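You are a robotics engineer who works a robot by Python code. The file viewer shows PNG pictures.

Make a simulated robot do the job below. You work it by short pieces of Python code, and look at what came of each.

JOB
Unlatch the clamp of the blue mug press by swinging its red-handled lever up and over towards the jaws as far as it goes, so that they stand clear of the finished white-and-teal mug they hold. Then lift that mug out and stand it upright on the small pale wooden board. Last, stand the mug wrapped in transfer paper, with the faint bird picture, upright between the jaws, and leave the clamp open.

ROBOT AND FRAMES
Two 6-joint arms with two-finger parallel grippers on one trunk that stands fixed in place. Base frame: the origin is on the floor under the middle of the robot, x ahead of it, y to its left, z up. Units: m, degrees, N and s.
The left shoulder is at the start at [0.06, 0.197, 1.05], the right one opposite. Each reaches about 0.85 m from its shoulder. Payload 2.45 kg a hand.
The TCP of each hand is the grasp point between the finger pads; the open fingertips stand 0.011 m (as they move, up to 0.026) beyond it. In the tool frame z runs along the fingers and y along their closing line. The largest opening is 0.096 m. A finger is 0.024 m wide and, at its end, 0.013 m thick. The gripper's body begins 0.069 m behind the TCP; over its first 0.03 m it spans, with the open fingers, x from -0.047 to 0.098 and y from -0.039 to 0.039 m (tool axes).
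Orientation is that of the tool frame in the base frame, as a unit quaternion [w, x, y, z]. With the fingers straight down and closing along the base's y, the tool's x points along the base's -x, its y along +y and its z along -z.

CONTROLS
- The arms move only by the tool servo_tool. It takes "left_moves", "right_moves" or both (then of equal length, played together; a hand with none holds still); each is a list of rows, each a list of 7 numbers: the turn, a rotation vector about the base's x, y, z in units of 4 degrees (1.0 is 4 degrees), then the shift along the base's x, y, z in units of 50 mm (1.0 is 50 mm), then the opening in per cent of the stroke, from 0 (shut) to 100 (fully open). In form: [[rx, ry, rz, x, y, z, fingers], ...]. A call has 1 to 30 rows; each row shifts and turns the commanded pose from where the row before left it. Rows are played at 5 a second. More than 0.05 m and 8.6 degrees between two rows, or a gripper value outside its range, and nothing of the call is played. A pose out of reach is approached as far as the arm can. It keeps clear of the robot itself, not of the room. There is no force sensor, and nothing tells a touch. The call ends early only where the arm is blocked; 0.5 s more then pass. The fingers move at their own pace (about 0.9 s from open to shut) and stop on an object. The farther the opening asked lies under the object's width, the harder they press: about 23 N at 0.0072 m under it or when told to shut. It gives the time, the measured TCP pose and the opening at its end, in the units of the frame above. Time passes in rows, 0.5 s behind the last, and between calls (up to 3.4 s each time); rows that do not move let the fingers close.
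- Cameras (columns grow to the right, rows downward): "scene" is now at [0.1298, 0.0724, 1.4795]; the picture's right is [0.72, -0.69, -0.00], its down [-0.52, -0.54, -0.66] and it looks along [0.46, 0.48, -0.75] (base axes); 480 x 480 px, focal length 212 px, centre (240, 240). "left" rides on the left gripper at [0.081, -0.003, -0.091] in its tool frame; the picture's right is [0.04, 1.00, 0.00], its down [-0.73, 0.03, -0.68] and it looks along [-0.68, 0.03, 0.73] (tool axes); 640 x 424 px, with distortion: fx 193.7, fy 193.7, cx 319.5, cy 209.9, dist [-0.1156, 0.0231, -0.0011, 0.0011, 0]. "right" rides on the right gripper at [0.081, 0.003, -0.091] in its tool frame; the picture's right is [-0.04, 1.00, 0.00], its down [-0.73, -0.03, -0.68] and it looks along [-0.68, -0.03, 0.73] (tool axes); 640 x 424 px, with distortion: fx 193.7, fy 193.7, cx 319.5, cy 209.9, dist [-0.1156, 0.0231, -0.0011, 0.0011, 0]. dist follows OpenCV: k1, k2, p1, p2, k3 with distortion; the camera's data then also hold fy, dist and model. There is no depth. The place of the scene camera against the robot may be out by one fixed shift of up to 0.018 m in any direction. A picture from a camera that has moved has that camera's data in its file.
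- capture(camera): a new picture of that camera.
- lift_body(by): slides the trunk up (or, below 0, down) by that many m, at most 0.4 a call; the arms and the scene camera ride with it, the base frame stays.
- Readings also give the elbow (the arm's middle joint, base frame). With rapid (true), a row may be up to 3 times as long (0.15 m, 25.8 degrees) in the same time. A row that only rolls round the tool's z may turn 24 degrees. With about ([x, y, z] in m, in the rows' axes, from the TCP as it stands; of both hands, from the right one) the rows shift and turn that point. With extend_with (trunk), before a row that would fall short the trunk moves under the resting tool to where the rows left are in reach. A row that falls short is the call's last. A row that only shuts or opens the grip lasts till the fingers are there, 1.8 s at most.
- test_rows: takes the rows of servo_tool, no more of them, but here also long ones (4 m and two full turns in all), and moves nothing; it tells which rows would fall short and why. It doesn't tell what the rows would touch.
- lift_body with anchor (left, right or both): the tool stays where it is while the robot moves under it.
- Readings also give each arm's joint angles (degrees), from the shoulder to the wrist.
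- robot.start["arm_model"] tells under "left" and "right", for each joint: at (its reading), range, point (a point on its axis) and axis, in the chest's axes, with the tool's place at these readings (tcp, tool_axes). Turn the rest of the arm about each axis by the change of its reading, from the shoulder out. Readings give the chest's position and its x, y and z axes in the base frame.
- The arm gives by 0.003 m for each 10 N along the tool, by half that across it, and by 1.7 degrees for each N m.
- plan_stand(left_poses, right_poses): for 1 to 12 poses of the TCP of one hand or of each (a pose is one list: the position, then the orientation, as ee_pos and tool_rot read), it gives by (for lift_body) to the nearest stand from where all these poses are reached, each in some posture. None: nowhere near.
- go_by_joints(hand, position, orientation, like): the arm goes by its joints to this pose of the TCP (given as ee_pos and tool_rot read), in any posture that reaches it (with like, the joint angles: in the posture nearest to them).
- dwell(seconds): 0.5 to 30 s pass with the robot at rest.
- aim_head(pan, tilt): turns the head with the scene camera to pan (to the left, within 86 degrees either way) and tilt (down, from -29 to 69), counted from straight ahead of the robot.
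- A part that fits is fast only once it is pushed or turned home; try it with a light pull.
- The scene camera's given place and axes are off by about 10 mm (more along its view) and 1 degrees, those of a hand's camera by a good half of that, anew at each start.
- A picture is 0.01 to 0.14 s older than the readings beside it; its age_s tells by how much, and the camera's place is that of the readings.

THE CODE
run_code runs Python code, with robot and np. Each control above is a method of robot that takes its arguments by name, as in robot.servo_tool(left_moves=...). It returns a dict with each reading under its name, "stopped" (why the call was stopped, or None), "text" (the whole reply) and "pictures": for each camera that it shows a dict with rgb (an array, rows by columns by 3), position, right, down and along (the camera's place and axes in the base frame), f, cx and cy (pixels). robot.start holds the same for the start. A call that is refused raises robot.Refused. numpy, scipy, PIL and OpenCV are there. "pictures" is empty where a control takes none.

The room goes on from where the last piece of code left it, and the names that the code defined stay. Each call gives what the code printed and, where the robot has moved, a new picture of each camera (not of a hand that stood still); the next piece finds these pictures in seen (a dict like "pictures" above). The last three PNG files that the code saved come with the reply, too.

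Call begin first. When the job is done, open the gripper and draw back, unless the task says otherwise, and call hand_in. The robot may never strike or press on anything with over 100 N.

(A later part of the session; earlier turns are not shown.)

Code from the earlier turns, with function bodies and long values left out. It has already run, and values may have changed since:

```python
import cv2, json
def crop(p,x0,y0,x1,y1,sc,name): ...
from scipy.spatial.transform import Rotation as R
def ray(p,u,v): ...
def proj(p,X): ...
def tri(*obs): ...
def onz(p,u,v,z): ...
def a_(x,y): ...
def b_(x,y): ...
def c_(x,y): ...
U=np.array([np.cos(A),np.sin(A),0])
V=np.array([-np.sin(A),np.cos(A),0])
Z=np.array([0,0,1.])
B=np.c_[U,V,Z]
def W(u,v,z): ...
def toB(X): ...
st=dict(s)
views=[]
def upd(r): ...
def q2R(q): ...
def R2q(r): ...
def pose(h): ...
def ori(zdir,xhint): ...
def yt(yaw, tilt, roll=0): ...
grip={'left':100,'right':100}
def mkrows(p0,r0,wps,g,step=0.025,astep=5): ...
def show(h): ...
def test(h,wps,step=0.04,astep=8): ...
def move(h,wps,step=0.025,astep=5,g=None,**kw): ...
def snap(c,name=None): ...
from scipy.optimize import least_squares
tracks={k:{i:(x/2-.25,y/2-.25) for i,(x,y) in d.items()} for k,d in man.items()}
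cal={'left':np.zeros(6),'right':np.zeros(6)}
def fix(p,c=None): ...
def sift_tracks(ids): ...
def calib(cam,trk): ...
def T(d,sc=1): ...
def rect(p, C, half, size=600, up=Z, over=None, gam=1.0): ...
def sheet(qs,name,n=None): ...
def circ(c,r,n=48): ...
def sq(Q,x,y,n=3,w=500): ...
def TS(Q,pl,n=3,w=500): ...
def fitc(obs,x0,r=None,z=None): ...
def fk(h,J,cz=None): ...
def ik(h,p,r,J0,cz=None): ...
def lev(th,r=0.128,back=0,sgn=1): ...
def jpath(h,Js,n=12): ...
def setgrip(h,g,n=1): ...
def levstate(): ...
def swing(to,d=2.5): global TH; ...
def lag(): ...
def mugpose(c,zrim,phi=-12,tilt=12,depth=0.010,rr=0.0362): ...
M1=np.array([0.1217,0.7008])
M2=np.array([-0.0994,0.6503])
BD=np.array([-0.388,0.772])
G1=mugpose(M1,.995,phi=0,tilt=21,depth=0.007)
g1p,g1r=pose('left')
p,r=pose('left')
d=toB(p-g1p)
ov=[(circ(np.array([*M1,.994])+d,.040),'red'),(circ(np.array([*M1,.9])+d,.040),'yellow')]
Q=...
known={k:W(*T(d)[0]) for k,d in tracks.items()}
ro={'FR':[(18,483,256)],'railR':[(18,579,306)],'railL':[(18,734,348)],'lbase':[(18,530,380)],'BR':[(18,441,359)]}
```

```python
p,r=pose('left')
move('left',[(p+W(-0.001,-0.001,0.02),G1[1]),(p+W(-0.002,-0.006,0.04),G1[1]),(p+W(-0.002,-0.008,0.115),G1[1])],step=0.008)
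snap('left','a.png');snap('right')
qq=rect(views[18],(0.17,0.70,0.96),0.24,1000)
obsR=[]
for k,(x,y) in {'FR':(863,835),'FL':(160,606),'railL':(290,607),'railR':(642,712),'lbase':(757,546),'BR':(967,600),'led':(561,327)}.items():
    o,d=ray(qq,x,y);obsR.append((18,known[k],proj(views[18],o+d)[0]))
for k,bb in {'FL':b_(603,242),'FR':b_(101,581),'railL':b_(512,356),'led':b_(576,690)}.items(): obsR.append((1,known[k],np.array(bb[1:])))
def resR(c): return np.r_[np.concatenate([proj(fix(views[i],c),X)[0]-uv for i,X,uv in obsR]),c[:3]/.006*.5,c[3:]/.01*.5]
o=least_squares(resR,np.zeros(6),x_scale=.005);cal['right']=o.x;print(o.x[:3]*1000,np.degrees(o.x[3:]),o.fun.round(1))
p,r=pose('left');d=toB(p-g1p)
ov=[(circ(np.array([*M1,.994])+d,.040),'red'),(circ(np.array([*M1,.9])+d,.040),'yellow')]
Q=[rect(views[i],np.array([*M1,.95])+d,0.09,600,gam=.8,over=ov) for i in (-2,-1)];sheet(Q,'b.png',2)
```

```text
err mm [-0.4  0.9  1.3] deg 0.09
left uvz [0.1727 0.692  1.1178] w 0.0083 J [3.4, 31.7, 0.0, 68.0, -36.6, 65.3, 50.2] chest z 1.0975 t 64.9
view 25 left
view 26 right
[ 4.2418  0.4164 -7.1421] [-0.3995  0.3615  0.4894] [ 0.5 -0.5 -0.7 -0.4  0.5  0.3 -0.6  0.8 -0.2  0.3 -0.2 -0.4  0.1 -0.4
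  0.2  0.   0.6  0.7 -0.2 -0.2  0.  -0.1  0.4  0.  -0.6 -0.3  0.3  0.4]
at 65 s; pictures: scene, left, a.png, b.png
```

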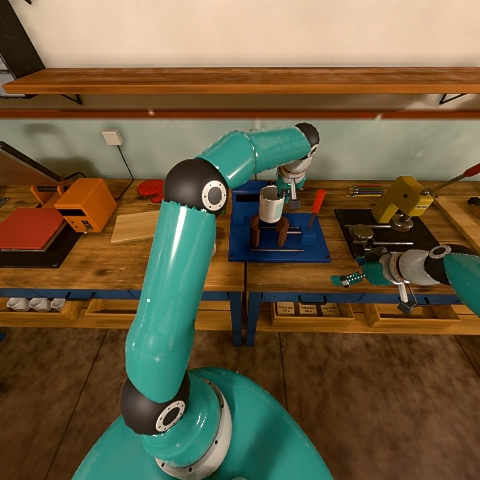

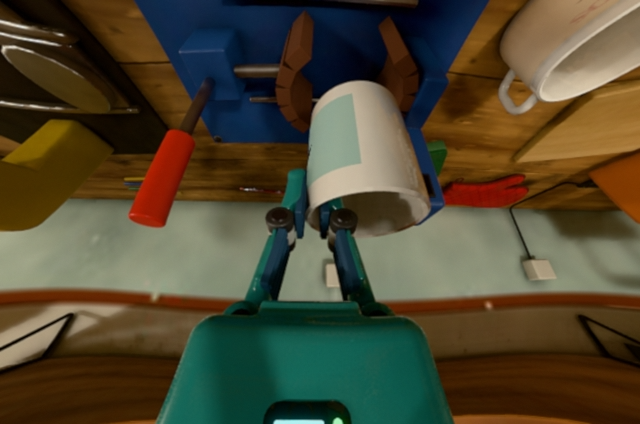

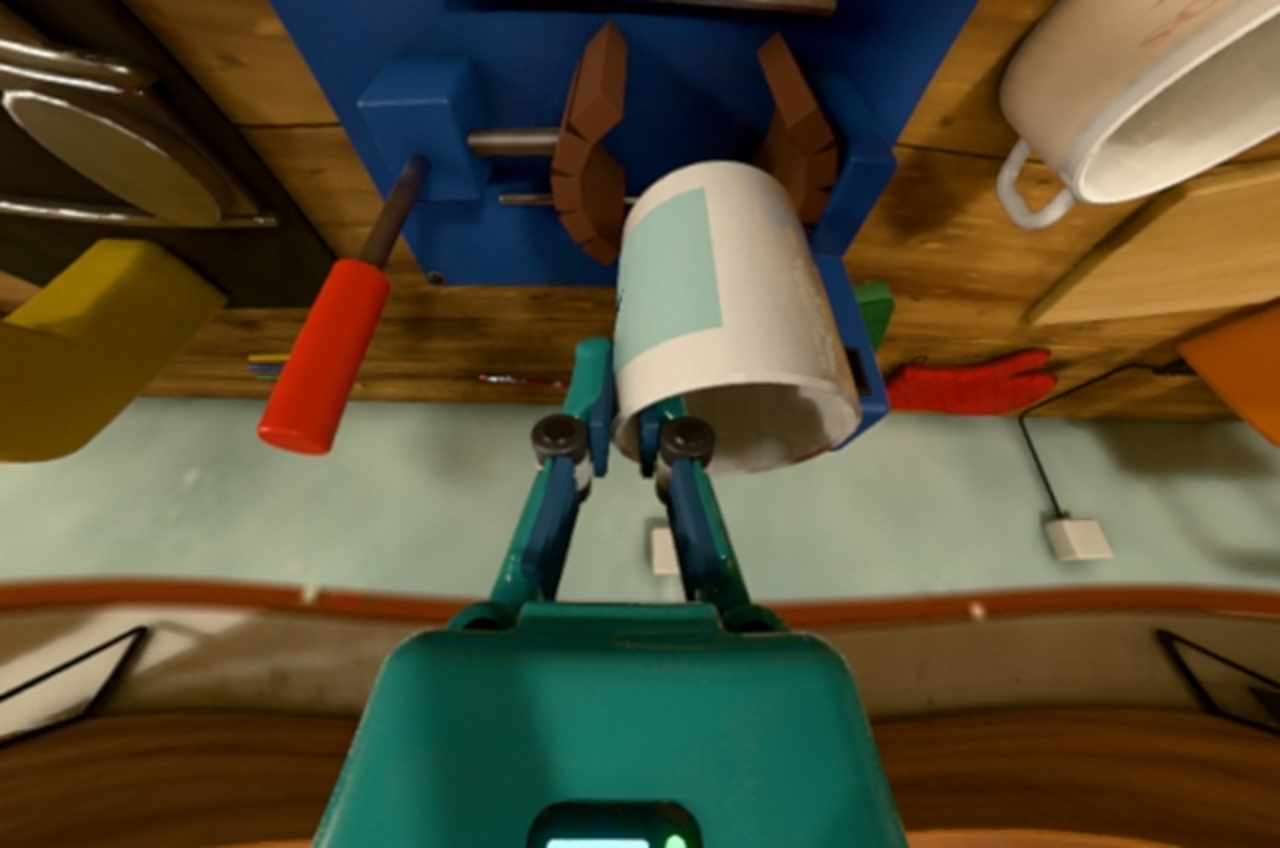

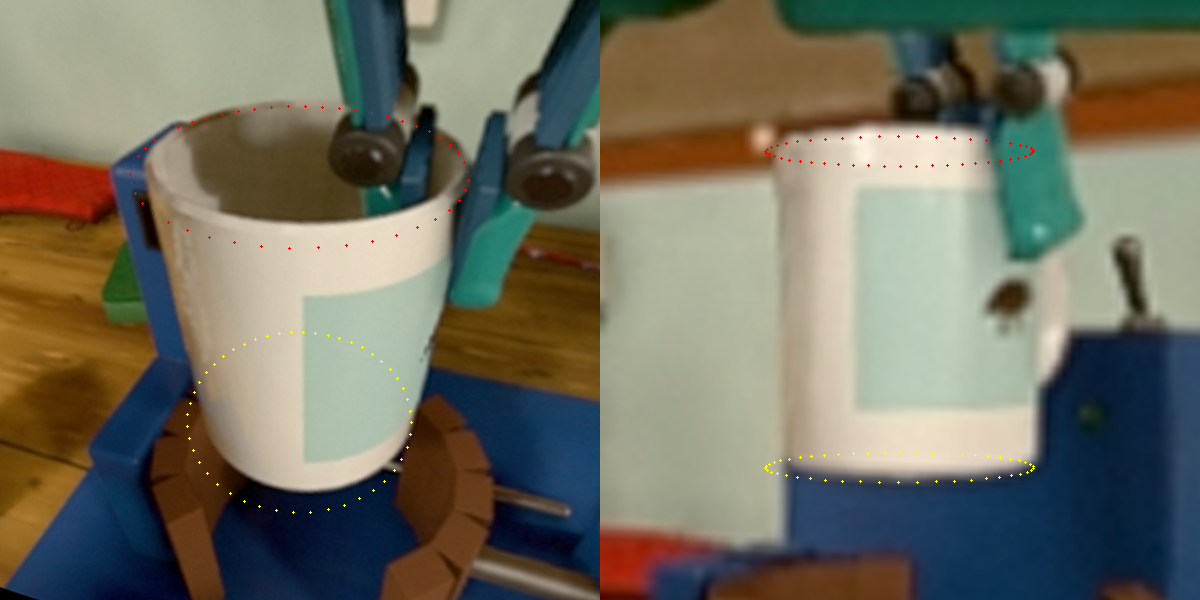

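```python
def mugfit(Q,rim,side,bot,c0,n=2,w=600,H=0.095):
    t=np.linspace(0,2*np.pi,720,endpoint=False)
    def geo(x):
        Rm=R.from_rotvec([x[3],x[4],0]).as_matrix()
        return Rm,lambda r,h:(x[:3]+np.c_[r*np.cos(t),r*np.sin(t),np.full(720,-h)]@Rm.T)
    def cd(q,P,u,v):
        pp=proj(q,P@B.T);i=np.linalg.norm(pp-[u,v],axis=1).argmin();tt=pp[(i+1)%720]-pp[i-1];tt/=np.linalg.norm(tt);e=np.array([u,v])-pp[i];return e[0]*tt[1]-e[1]*tt[0]
    def res(x):
        Rm,g=geo(x);o=[]
        for pt in rim: q,u,v=sq(Q,*pt,n,w);o.append(cd(q,g(.0398,0.001),u,v))
        for pt in bot: q,u,v=sq(Q,*pt,n,w);o.append(cd(q,g(.0378,H-0.0015),u,v))
        for pt in side:
            q,u,v=sq(Q,*pt,n,w);oo,d=ray(q,u,v);oo,d=toB(oo),toB(d);nn=np.cross(d,Rm[:,2]);nn/=np.linalg.norm(nn)
            o.append((abs((oo-x[:3])@nn)-.040)*3300)
        return np.array(o)
    o=least_squares(res,np.r_[c0,0.001,0.001],x_scale=[.002]*3+[.02]*2,diff_step=None,loss='soft_l1',f_scale=3)
    Rm,g=geo(o.x);print('rim c',o.x[:3],'axis',Rm[:,2],'tilt',np.degrees(o.x[3:]),'bottom',o.x[:3]-H*Rm[:,2],'res',o.fun.round(0))
    return o.x[:3],Rm[:,2],g
c,ax,g=mugfit(Q,[(146,165),(300,99),(220,113),(466,165),(300,224),(220,216),(400,212),(880,124),(800,128),(960,126)],[(180,290),(200,380),(432,370),(779,220),(785,430),(1039,420)],[(305,492),(910,481),(240,470),(370,474)],np.array([*M1,.994])+d)
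def holdset(c,ax):
    global HC,HA
    p,r=pose('left');HC=r.inv().apply(W(*c)-p);HA=r.inv().apply(W(*ax));print('in tool',HC,HA)
holdset(c,ax)
def heldpose(cuv,zbot,yaw,tilt,H=0.095):
    r=yt(yaw,tilt);a=r.apply(HA);k=np.cross(a,Z);r=R.from_rotvec(k/np.linalg.norm(k)*np.arcsin(np.linalg.norm(k)))*r
    return W(cuv[0],cuv[1],zbot+H)-r.apply(HC),r
wp=[heldpose((0.12,0.655),1.035,45,21),heldpose((-0.1,0.66),1.035,52,21),heldpose((-0.30,0.72),1.02,62,21),heldpose(BD,0.96,65,21)]
test('left',wp)
```

```text
rim c [0.1354 0.6966 1.1265] axis [-0.0338  0.0105  0.9994] tilt [-0.6016 -1.9393] bottom [0.1386 0.6956 1.0316] res [  2.  -0.   2.   6.  -1.  -1.  -1.   5.  11.   2.  -1. -16.  -1.   3.
  -7.  -8.  -2.   0.  -2. -11.]
in tool [-0.0074  0.0373 -0.0065] [-0.3694  0.0339 -0.9287]
every row is in reach
at 65 s; pictures: scene
```

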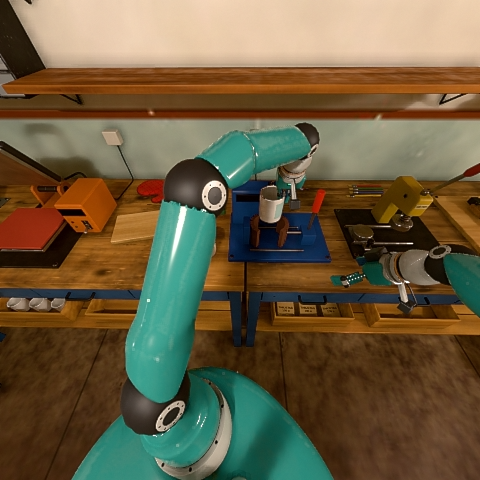

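```python
move('left',wp[:2],step=0.02,astep=3);snap('left')
move('left',wp[2:3],step=0.02,astep=3);snap('left','a.png')
move('left',wp[3:],step=0.015,astep=3);snap('left','b.png')
```

```text
err mm [ 0.4 -1.   1.2] deg 0.43
left uvz [-0.0623  0.6591  1.1212] w 0.0083 J [25.5, 5.1, 0.0, 98.3, -35.8, 52.5, 39.7] chest z 1.0975 t 68.1
view 27 left
err mm [-1.9  0.4 -2.2] deg 0.1
left uvz [-0.2652  0.727   1.1028] w 0.0083 J [54.7, 14.6, 0.0, 76.6, -18.7, 51.6, 12.2] chest z 1.0975 t 70.7
view 28 left
err mm [-0.7 -0.5 -0.6] deg 0.15
left uvz [-0.3524  0.7799  1.0444] w 0.0083 J [64.3, 32.1, 0.0, 53.3, -11.5, 54.8, 2.3] chest z 1.0975 t 72.8
view 29 left
at 73 s; pictures: scene, left, a.png, b.png
```

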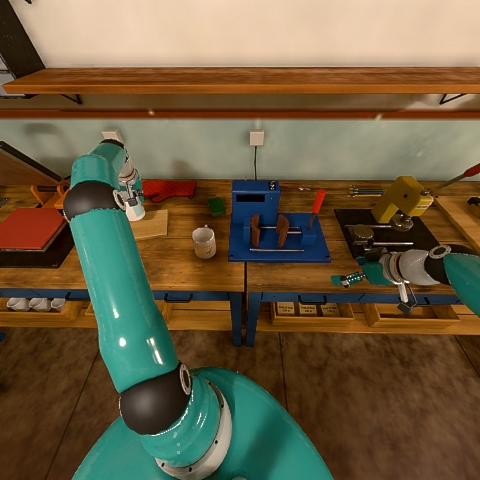

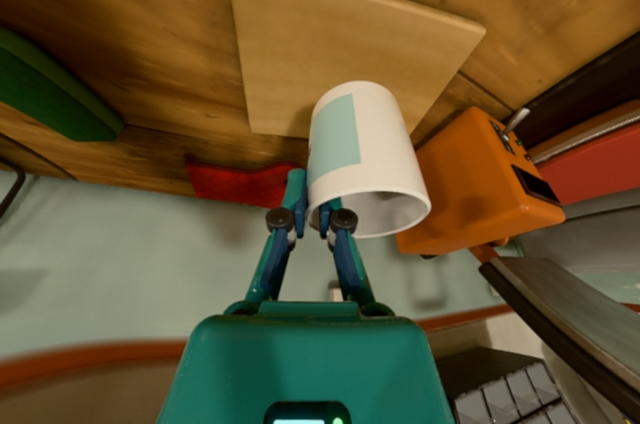

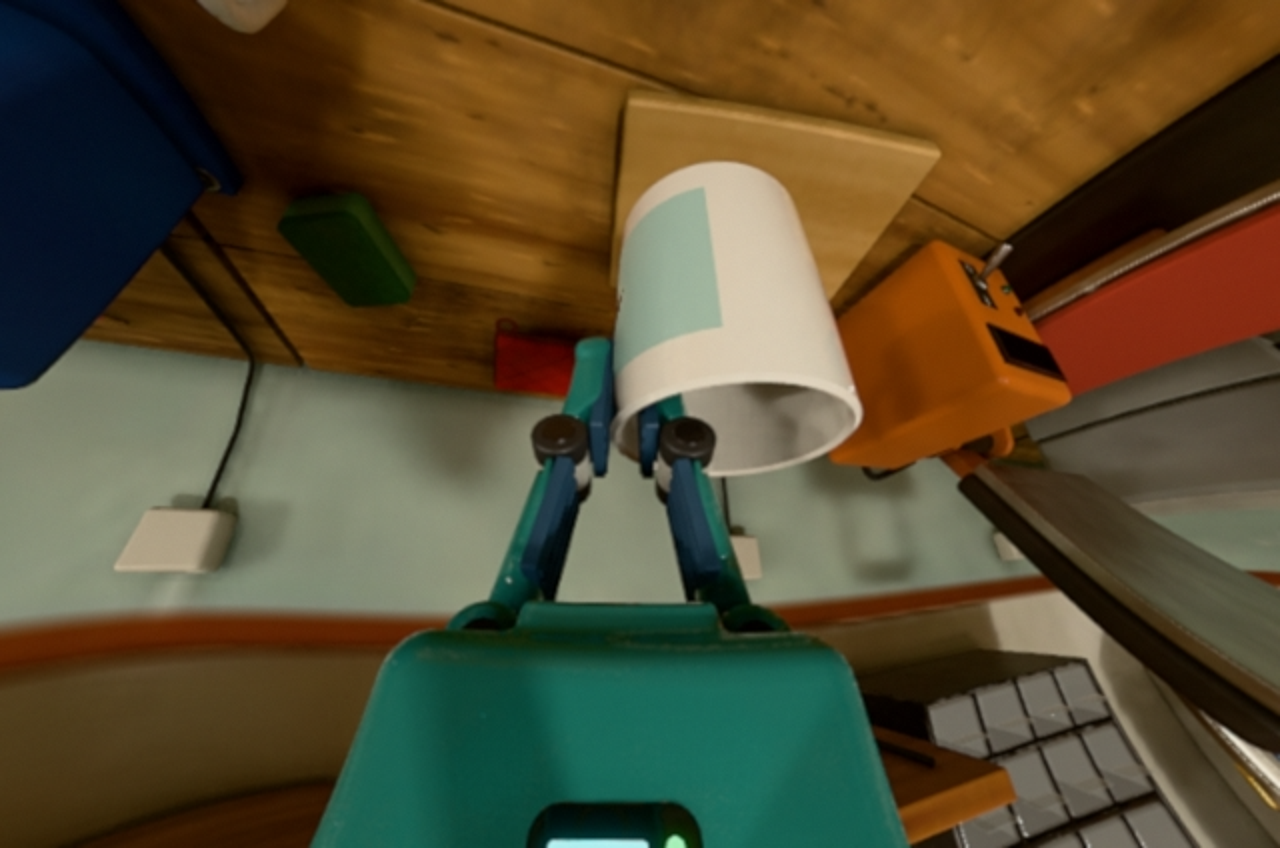

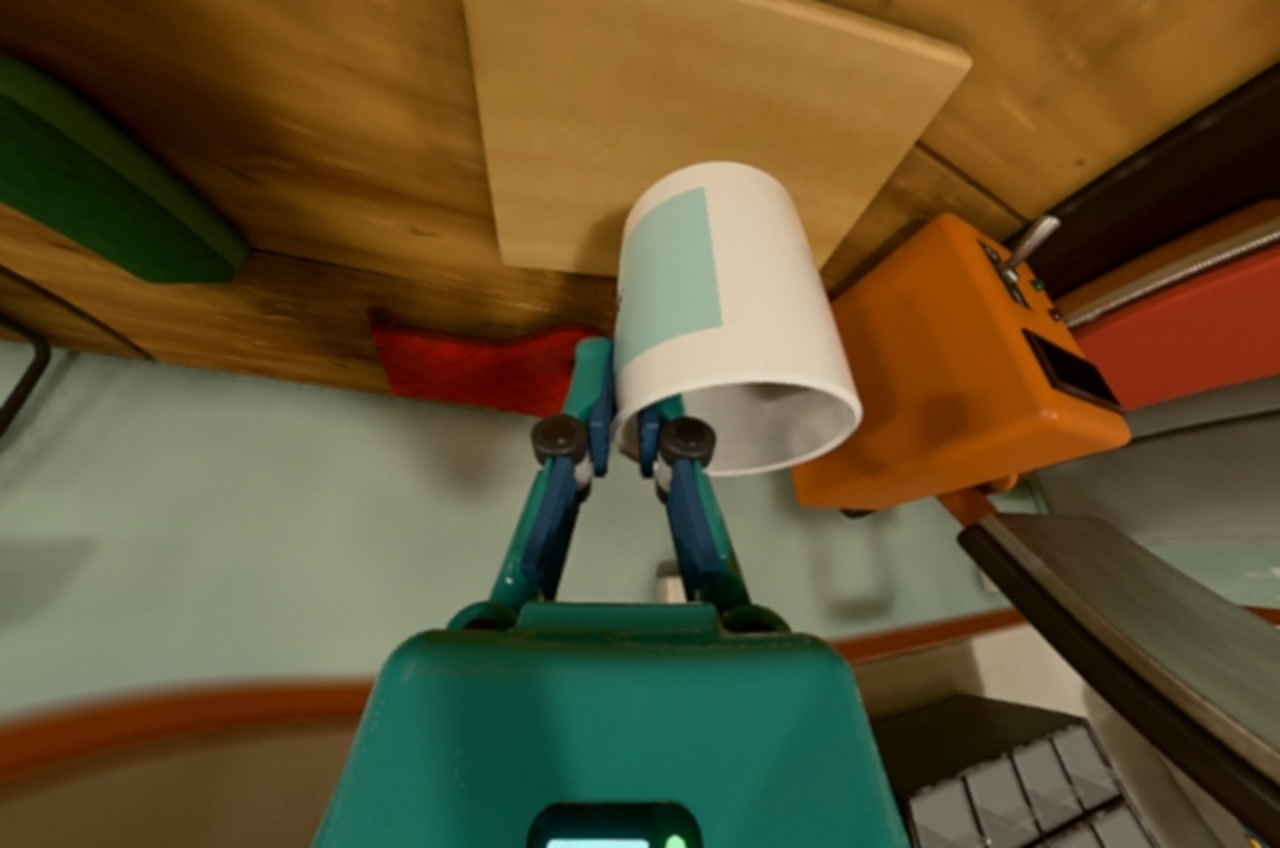

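```python
print('near-left',T({29:(971,63),28:(940,153),4:(1018,312),5:(1215,285),25:(1280,160)} if False else {29:(971,63),28:(940,153),4:(1018,312),5:(1215,285)},2))
print('far-right',T({29:(503,264),5:(942,412),17:(1088,326),25:(1038,323)},2))
print('near-right',T({28:(630,101),5:(995,311),4:(850,337)},2))
sheet([rect(views[i],(-0.39,0.775,0.895),0.16,500,up=Z) for i in (5,17,25,27,28,29)],'a.png',3)
```

```text
near-left (array([-0.4857,  0.6804,  0.8911]), [0.0005, 0.0011, 0.0018, 0.0012])
far-right (array([-0.3052,  0.8784,  0.8945]), [0.0023, 0.0029, 0.0054, 0.0035])
near-right (array([-0.2727,  0.7271,  0.8917]), [0.0016, 0.0022, 0.0007])
at 73 s; pictures: a.png
```

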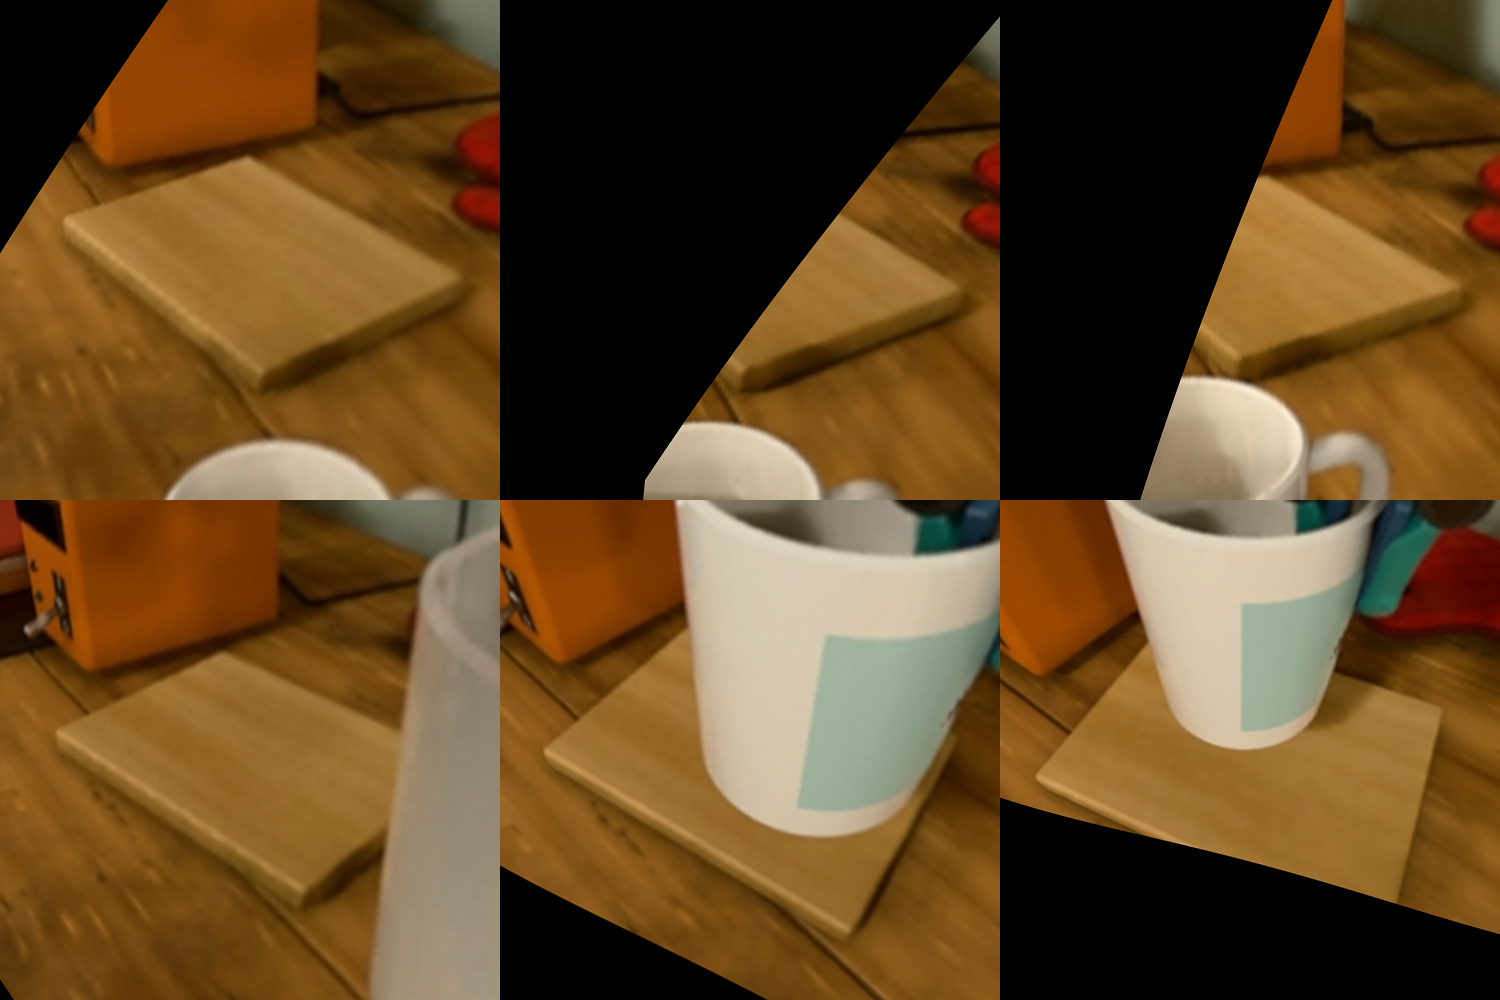

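```python
BD=np.array([-0.393,0.776])
move('left',[heldpose(BD,0.92,65,21)],step=0.012);move('left',[heldpose(BD,0.900,65,21)],step=0.005)
ref=snap('left')
def mugshift(a,b,box=(315,100,425,235)):
    x0,y0,x1,y1=box;ga=cv2.cvtColor(a['rgb'],cv2.COLOR_RGB2GRAY).astype(np.float32);gb=cv2.cvtColor(b['rgb'],cv2.COLOR_RGB2GRAY).astype(np.float32)
    out=[]
    for (x,y) in FEAT:
        p1,stt_,_=cv2.calcOpticalFlowPyrLK(ga.astype(np.uint8),gb.astype(np.uint8),np.array([[[x,y]]],np.float32),None,winSize=(13,13),maxLevel=1)
        out.append((p1[0,0]-[x,y]).round(1).tolist())
    return out
FEAT=[(352,95),(360,163),(400,192)]
def rel(h,duvz,n=1):
    d=W(*duvz)/n/0.05;r=upd(robot.servo_tool(**{h+'_moves':[[0,0,0,*map(float,d),grip[h]]]*n}));return r
def heldbottom():
    p,r=pose('left');return toB(p+r.apply(HC-HA*0.095))
for i in range(5):
    rel('left',(0,0,-0.002));b=snap('left');sh=mugshift(ref,b);print(heldbottom(),sh,st['left_gripper_width'])
    if np.abs(np.array(sh)[:2]).max()>0.8: break
snap('left','a.png')
```

```text
err mm [ 0.2 -0.2  0.5] deg 0.21
left uvz [-0.3565  0.7843  1.0055] w 0.0083 J [65.2, 35.2, 0.0, 54.8, -11.5, 50.1, 2.4] chest z 1.0978 t 74.0
err mm [1.  0.4 0.8] deg 0.15
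left uvz [-0.3557  0.7849  0.9858] w 0.0083 J [65.4, 36.5, 0.0, 56.2, -11.8, 47.4, 2.8] chest z 1.0978 t 75.4
view 30 left
view 31 left
[-0.3919  0.7768  0.9005] [[-0.5, -0.6], [-0.6, -0.3], [-0.4, -0.0]] 0.0083
view 32 left
[-0.3921  0.7769  0.9006] [[-1.0, -1.8], [-1.5, -0.8], [-1.0, -0.0]] 0.0083
view 33 left
at 76 s; pictures: scene, left, a.png
```

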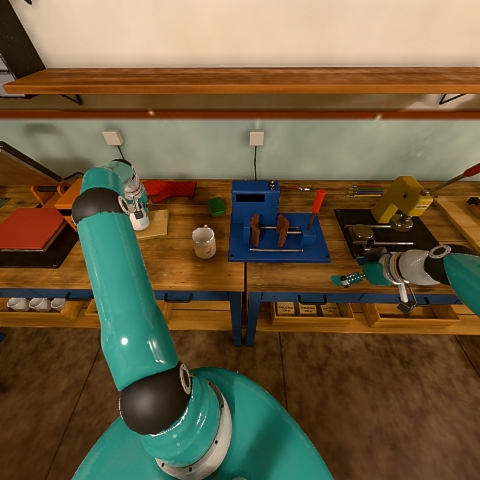

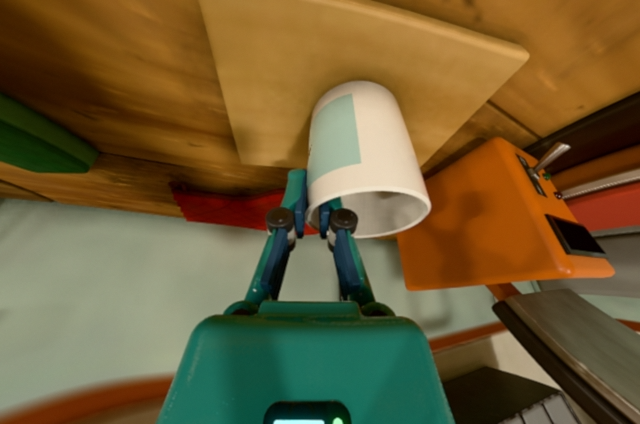

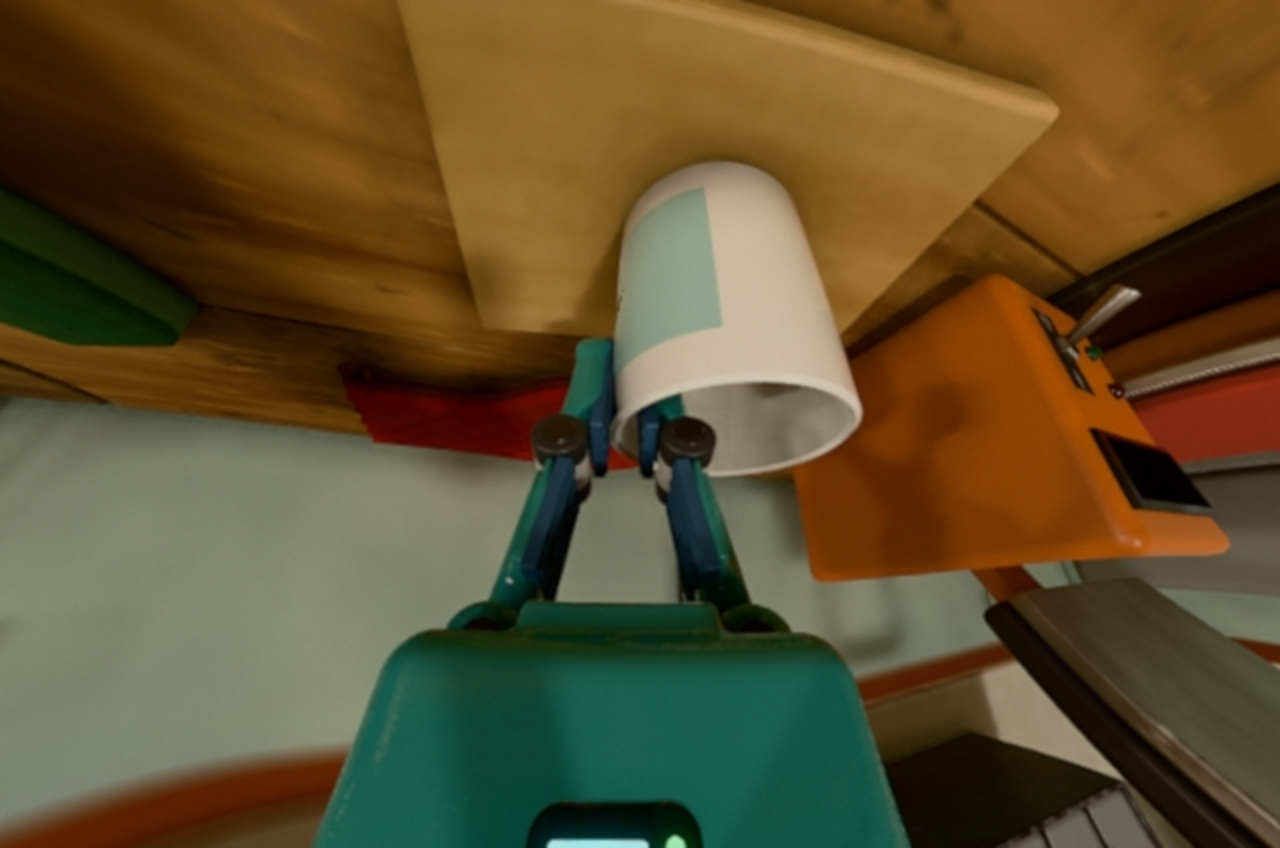

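```python
for i in (29,30,31,32,33): print(i,toB(views[i]['tp']),views[i]['rgb'].mean(),np.degrees((views[i]['tr']*views[30]['tr'].inv()).as_rotvec())@B)
def ncc(a,b,x,y,h=9,s=5):
    ga=cv2.resize(cv2.cvtColor(a['rgb'],cv2.COLOR_RGB2GRAY),None,fx=4,fy=4,interpolation=cv2.INTER_CUBIC);gb=cv2.resize(cv2.cvtColor(b['rgb'],cv2.COLOR_RGB2GRAY),None,fx=4,fy=4,interpolation=cv2.INTER_CUBIC)
    t=ga[4*(y-h):4*(y+h),4*(x-h):4*(x+h)];w=gb[4*(y-h-s):4*(y+h+s),4*(x-h-s):4*(x+h+s)]
    m=cv2.matchTemplate(w,t,cv2.TM_CCOEFF_NORMED);j,i=np.unravel_index(m.argmax(),m.shape);return ((i-4*s)/4,(j-4*s)/4)
for i in (29,31,32,33): print(i,[ncc(views[30],views[i],x,y) for x,y in [(352,95),(360,163),(425,205),(526,55),(243,163),(560,148)]])
snap('right');sheet([rect(views[-1],(-0.39,0.775,0.93),0.12,600)],'a.png')
```

```text
29 [-0.3524  0.7799  1.0444] 77.5244128341195 [0. 0. 0.]
30 [-0.3557  0.7849  0.9858] 78.12975260416667 [0. 0. 0.]
31 [-0.3559  0.785   0.9857] 80.4615652024371 [ 0.1951 -0.1589 -0.0436]
32 [-0.356   0.7847  0.9857] 83.88465138561321 [ 0.3324 -0.0522 -0.1346]
33 [-0.356   0.7847  0.9857] 74.15401926100628 [ 0.3324 -0.0522 -0.1346]
29 [(np.float64(1.25), np.float64(5.0)), (np.float64(0.0), np.float64(0.0)), (np.float64(0.0), np.float64(0.0)), (np.float64(-5.0), np.float64(5.0)), (np.float64(2.5), np.float64(-4.75)), (np.float64(-5.0), np.float64(1.5))]
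31 [(np.float64(0.0), np.float64(0.0)), (np.float64(0.0), np.float64(0.0)), (np.float64(0.0), np.float64(0.0)), (np.float64(0.5), np.float64(0.0)), (np.float64(0.0), np.float64(-0.25)), (np.float64(0.75), np.float64(0.25))]
32 [(np.float64(0.0), np.float64(0.0)), (np.float64(0.0), np.float64(0.0)), (np.float64(0.0), np.float64(0.0)), (np.float64(0.75), np.float64(0.0)), (np.float64(-0.25), np.float64(-0.5)), (np.float64(0.75), np.float64(0.25))]
33 [(np.float64(0.0), np.float64(0.0)), (np.float64(0.0), np.float64(0.0)), (np.float64(0.0), np.float64(0.0)), (np.float64(0.75), np.float64(0.0)), (np.float64(-0.25), np.float64(-0.5)), (np.float64(0.75), np.float64(0.25))]
view 34 right
at 76 s; pictures: a.png
```

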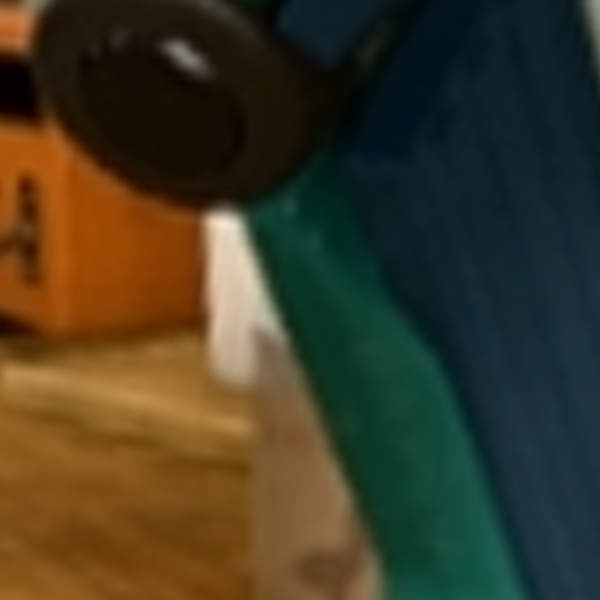

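```python
rel('left',(0,0,0.0025));show('left');a=snap('left')
setgrip('left',23,3);b=snap('left','a.png');print([ncc(a,b,x,y) for x,y in [(352,95),(360,163),(425,205),(526,55)]])
p,r=pose('left')
move('left',[(p+Z*0.03,r)],step=0.006);move('left',[(p+Z*0.09+W(0.01,-0.03,0),r)],step=0.015);snap('left','b.png')
```

```text
left uvz [-0.356   0.7846  0.9857] w 0.0083 J [65.5, 36.6, 0.0, 56.0, -11.6, 47.6, 2.6] chest z 1.0984 t 76.9
view 35 left
left uvz [-0.355   0.7852  0.984 ] w 0.0217 J [65.5, 36.7, 0.0, 56.1, -11.6, 47.4, 2.6] chest z 1.0984 t 78.1
view 36 left
[(np.float64(1.0), np.float64(1.0)), (np.float64(4.25), np.float64(2.75)), (np.float64(2.25), np.float64(0.0)), (np.float64(0.5), np.float64(1.25))]
err mm [-1.5  0.9  0.1] deg 0.0
left uvz [-0.3565  0.7862  1.0141] w 0.0217 J [65.0, 35.5, 0.0, 52.7, -11.2, 52.0, 2.0] chest z 1.0984 t 79.8
err mm [-0.6 -0.8 -0.2] deg 0.2
left uvz [-0.3456  0.7545  1.0738] w 0.0217 J [64.0, 25.2, 0.0, 60.9, -11.8, 54.3, 2.8] chest z 1.0984 t 81.2
view 37 left
at 81 s; pictures: scene, left, a.png, b.png
```

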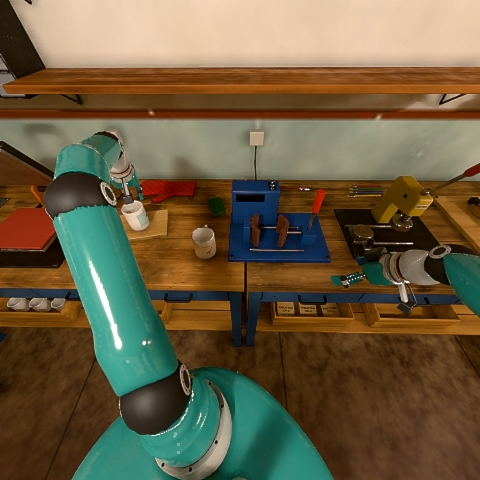

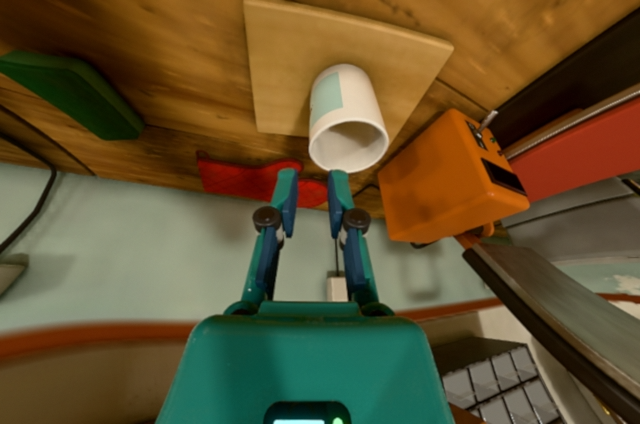

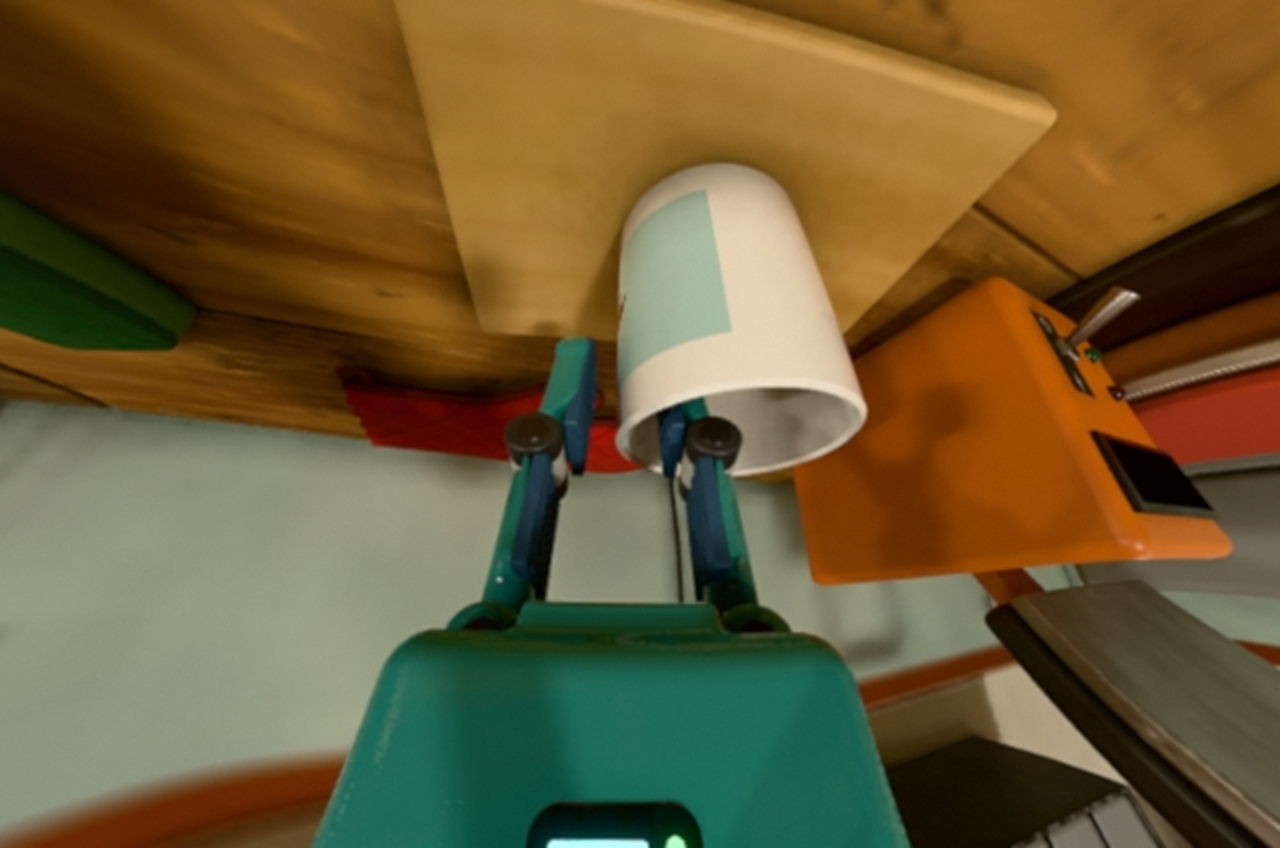

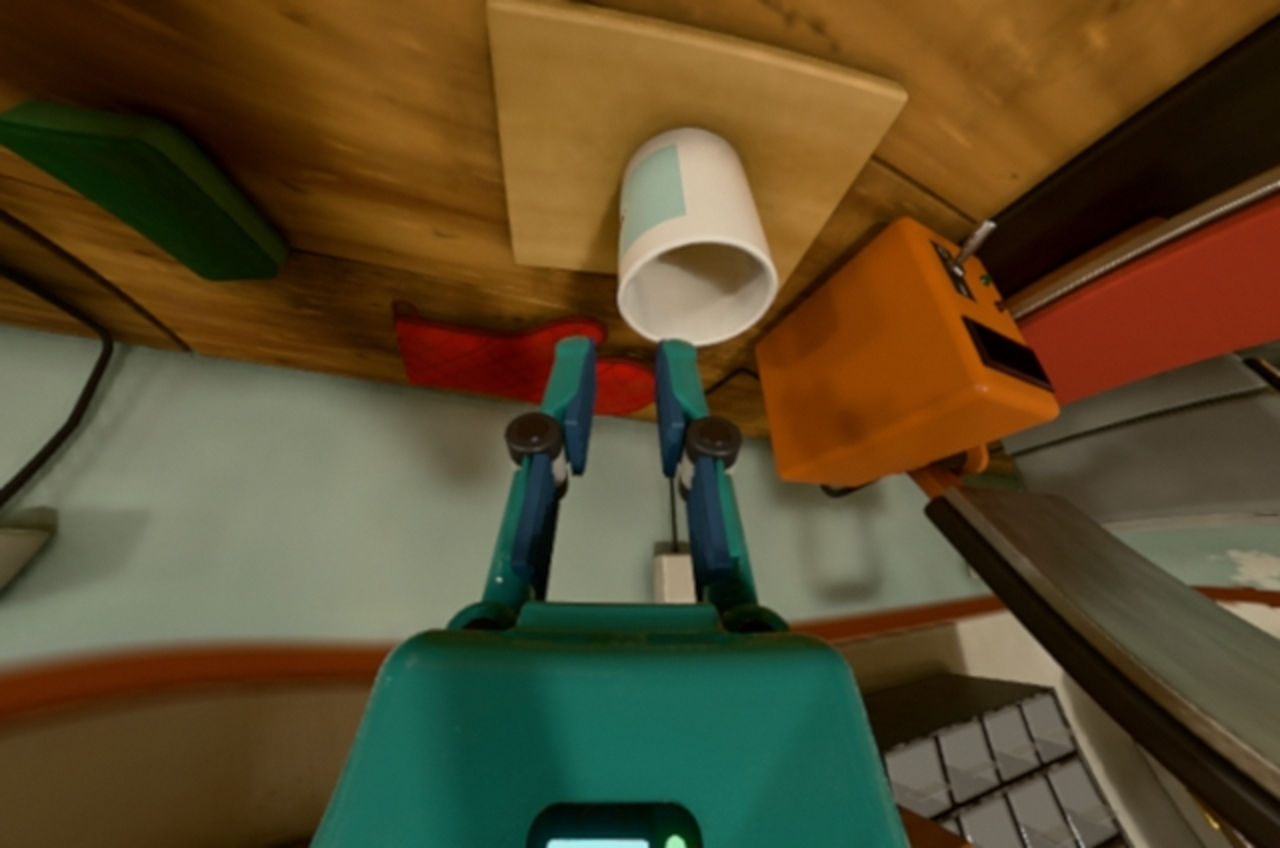

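```python
G2=mugpose(M2,.975,phi=0,tilt=13,depth=0.007)
move('left',[(W(-0.2,0.67,1.11),yt(55,15)),(G2[0]+Z*0.12+V*0.01,G2[1])],step=0.025,astep=4);snap('left')
move('left',[(G2[0]+Z*0.05,G2[1])],step=0.012,g=23);snap('left','a.png')
ov=[(circ([*M2,.9745],.040),'red'),(circ([*M2,.881],.038),'yellow')]
Q=[rect(views[i],(*M2,0.95),0.085,600,over=ov) for i in (-2,-1)];sheet(Q,'b.png',2)
```

```text
err mm [0.3 0.3 1.4] deg 0.31
left uvz [-0.0629  0.659   1.0894] w 0.0217 J [30.3, 9.9, 0.0, 94.1, -24.5, 55.0, 23.5] chest z 1.0985 t 84.4
view 38 left
err mm [ 0.5 -0.2 -2.3] deg 0.28
left uvz [-0.0627  0.6485  1.0157] w 0.0217 J [33.2, 13.0, 0.0, 104.6, -28.5, 41.0, 28.2] chest z 1.0985 t 86.2
view 39 left
at 86 s; pictures: scene, left, a.png, b.png
```

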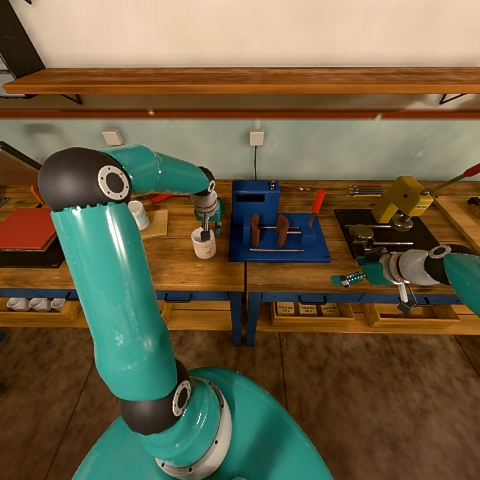

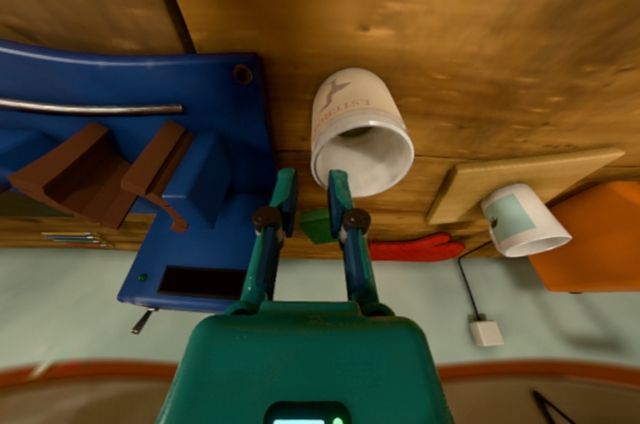

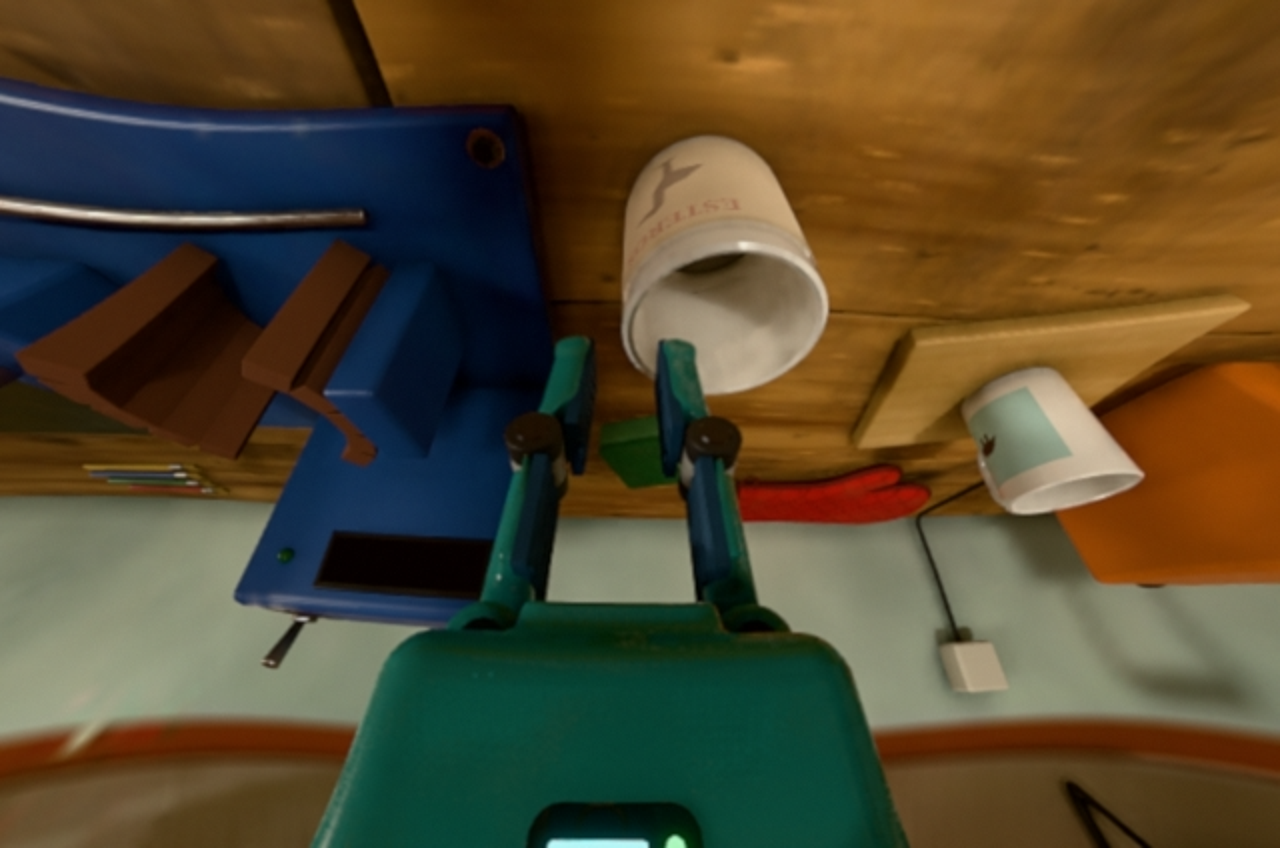

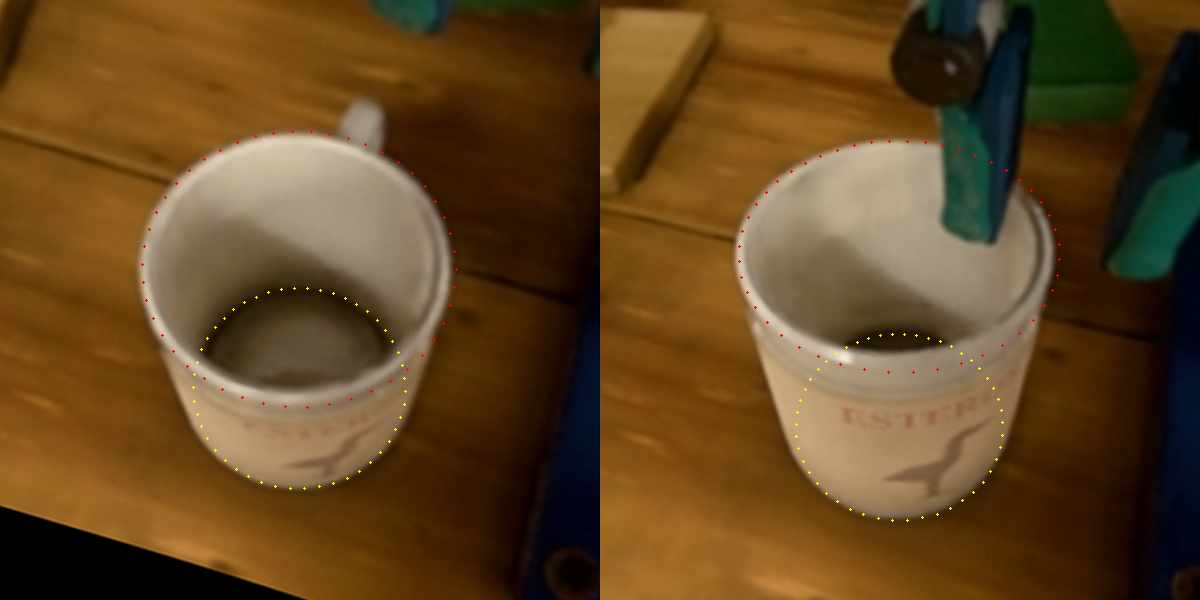

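```python
G2=mugpose(M2+[-0.0007,0.0],.976,phi=0,tilt=13,depth=0.007)
move('left',[(G2[0]+Z*0.02,G2[1])],step=0.008);move('left',[(G2[0]-V*0.001,G2[1])],step=0.005);a=snap('left')
setgrip('left',0,3);b=snap('left');g2p,g2r=pose('left')
move('left',[(g2p+Z*0.02,G2[1])],step=0.004);c_p=snap('left','a.png')
Q=[rect(a,(*M2,0.94),0.08,600),rect(b,(*M2,0.94),0.08,600),rect(c_p,(*M2,0.96),0.08,600)];sheet(Q,'b.png',3)
```

```text
err mm [-0.7 -0.4  1.2] deg 0.36
left uvz [-0.0646  0.6483  0.9902] w 0.0217 J [34.4, 15.5, 0.0, 106.0, -30.5, 37.6, 29.9] chest z 1.0985 t 87.4
err mm [1.3 1.  0.6] deg 0.36
left uvz [-0.0626  0.6487  0.9696] w 0.0217 J [35.1, 17.7, 0.0, 107.2, -32.6, 34.4, 32.0] chest z 1.0985 t 88.7
view 40 left
left uvz [-0.0626  0.6487  0.9697] w 0.007 J [35.4, 17.4, 0.0, 107.6, -32.1, 33.5, 31.5] chest z 1.0985 t 89.9
view 41 left
err mm [ 0.8 -0.3 -1.1] deg 0.35
left uvz [-0.0618  0.6484  0.9886] w 0.007 J [34.0, 15.6, 0.0, 106.1, -31.1, 37.7, 30.7] chest z 1.0985 t 91.4
view 42 left
at 91 s; pictures: scene, left, a.png, b.png
```

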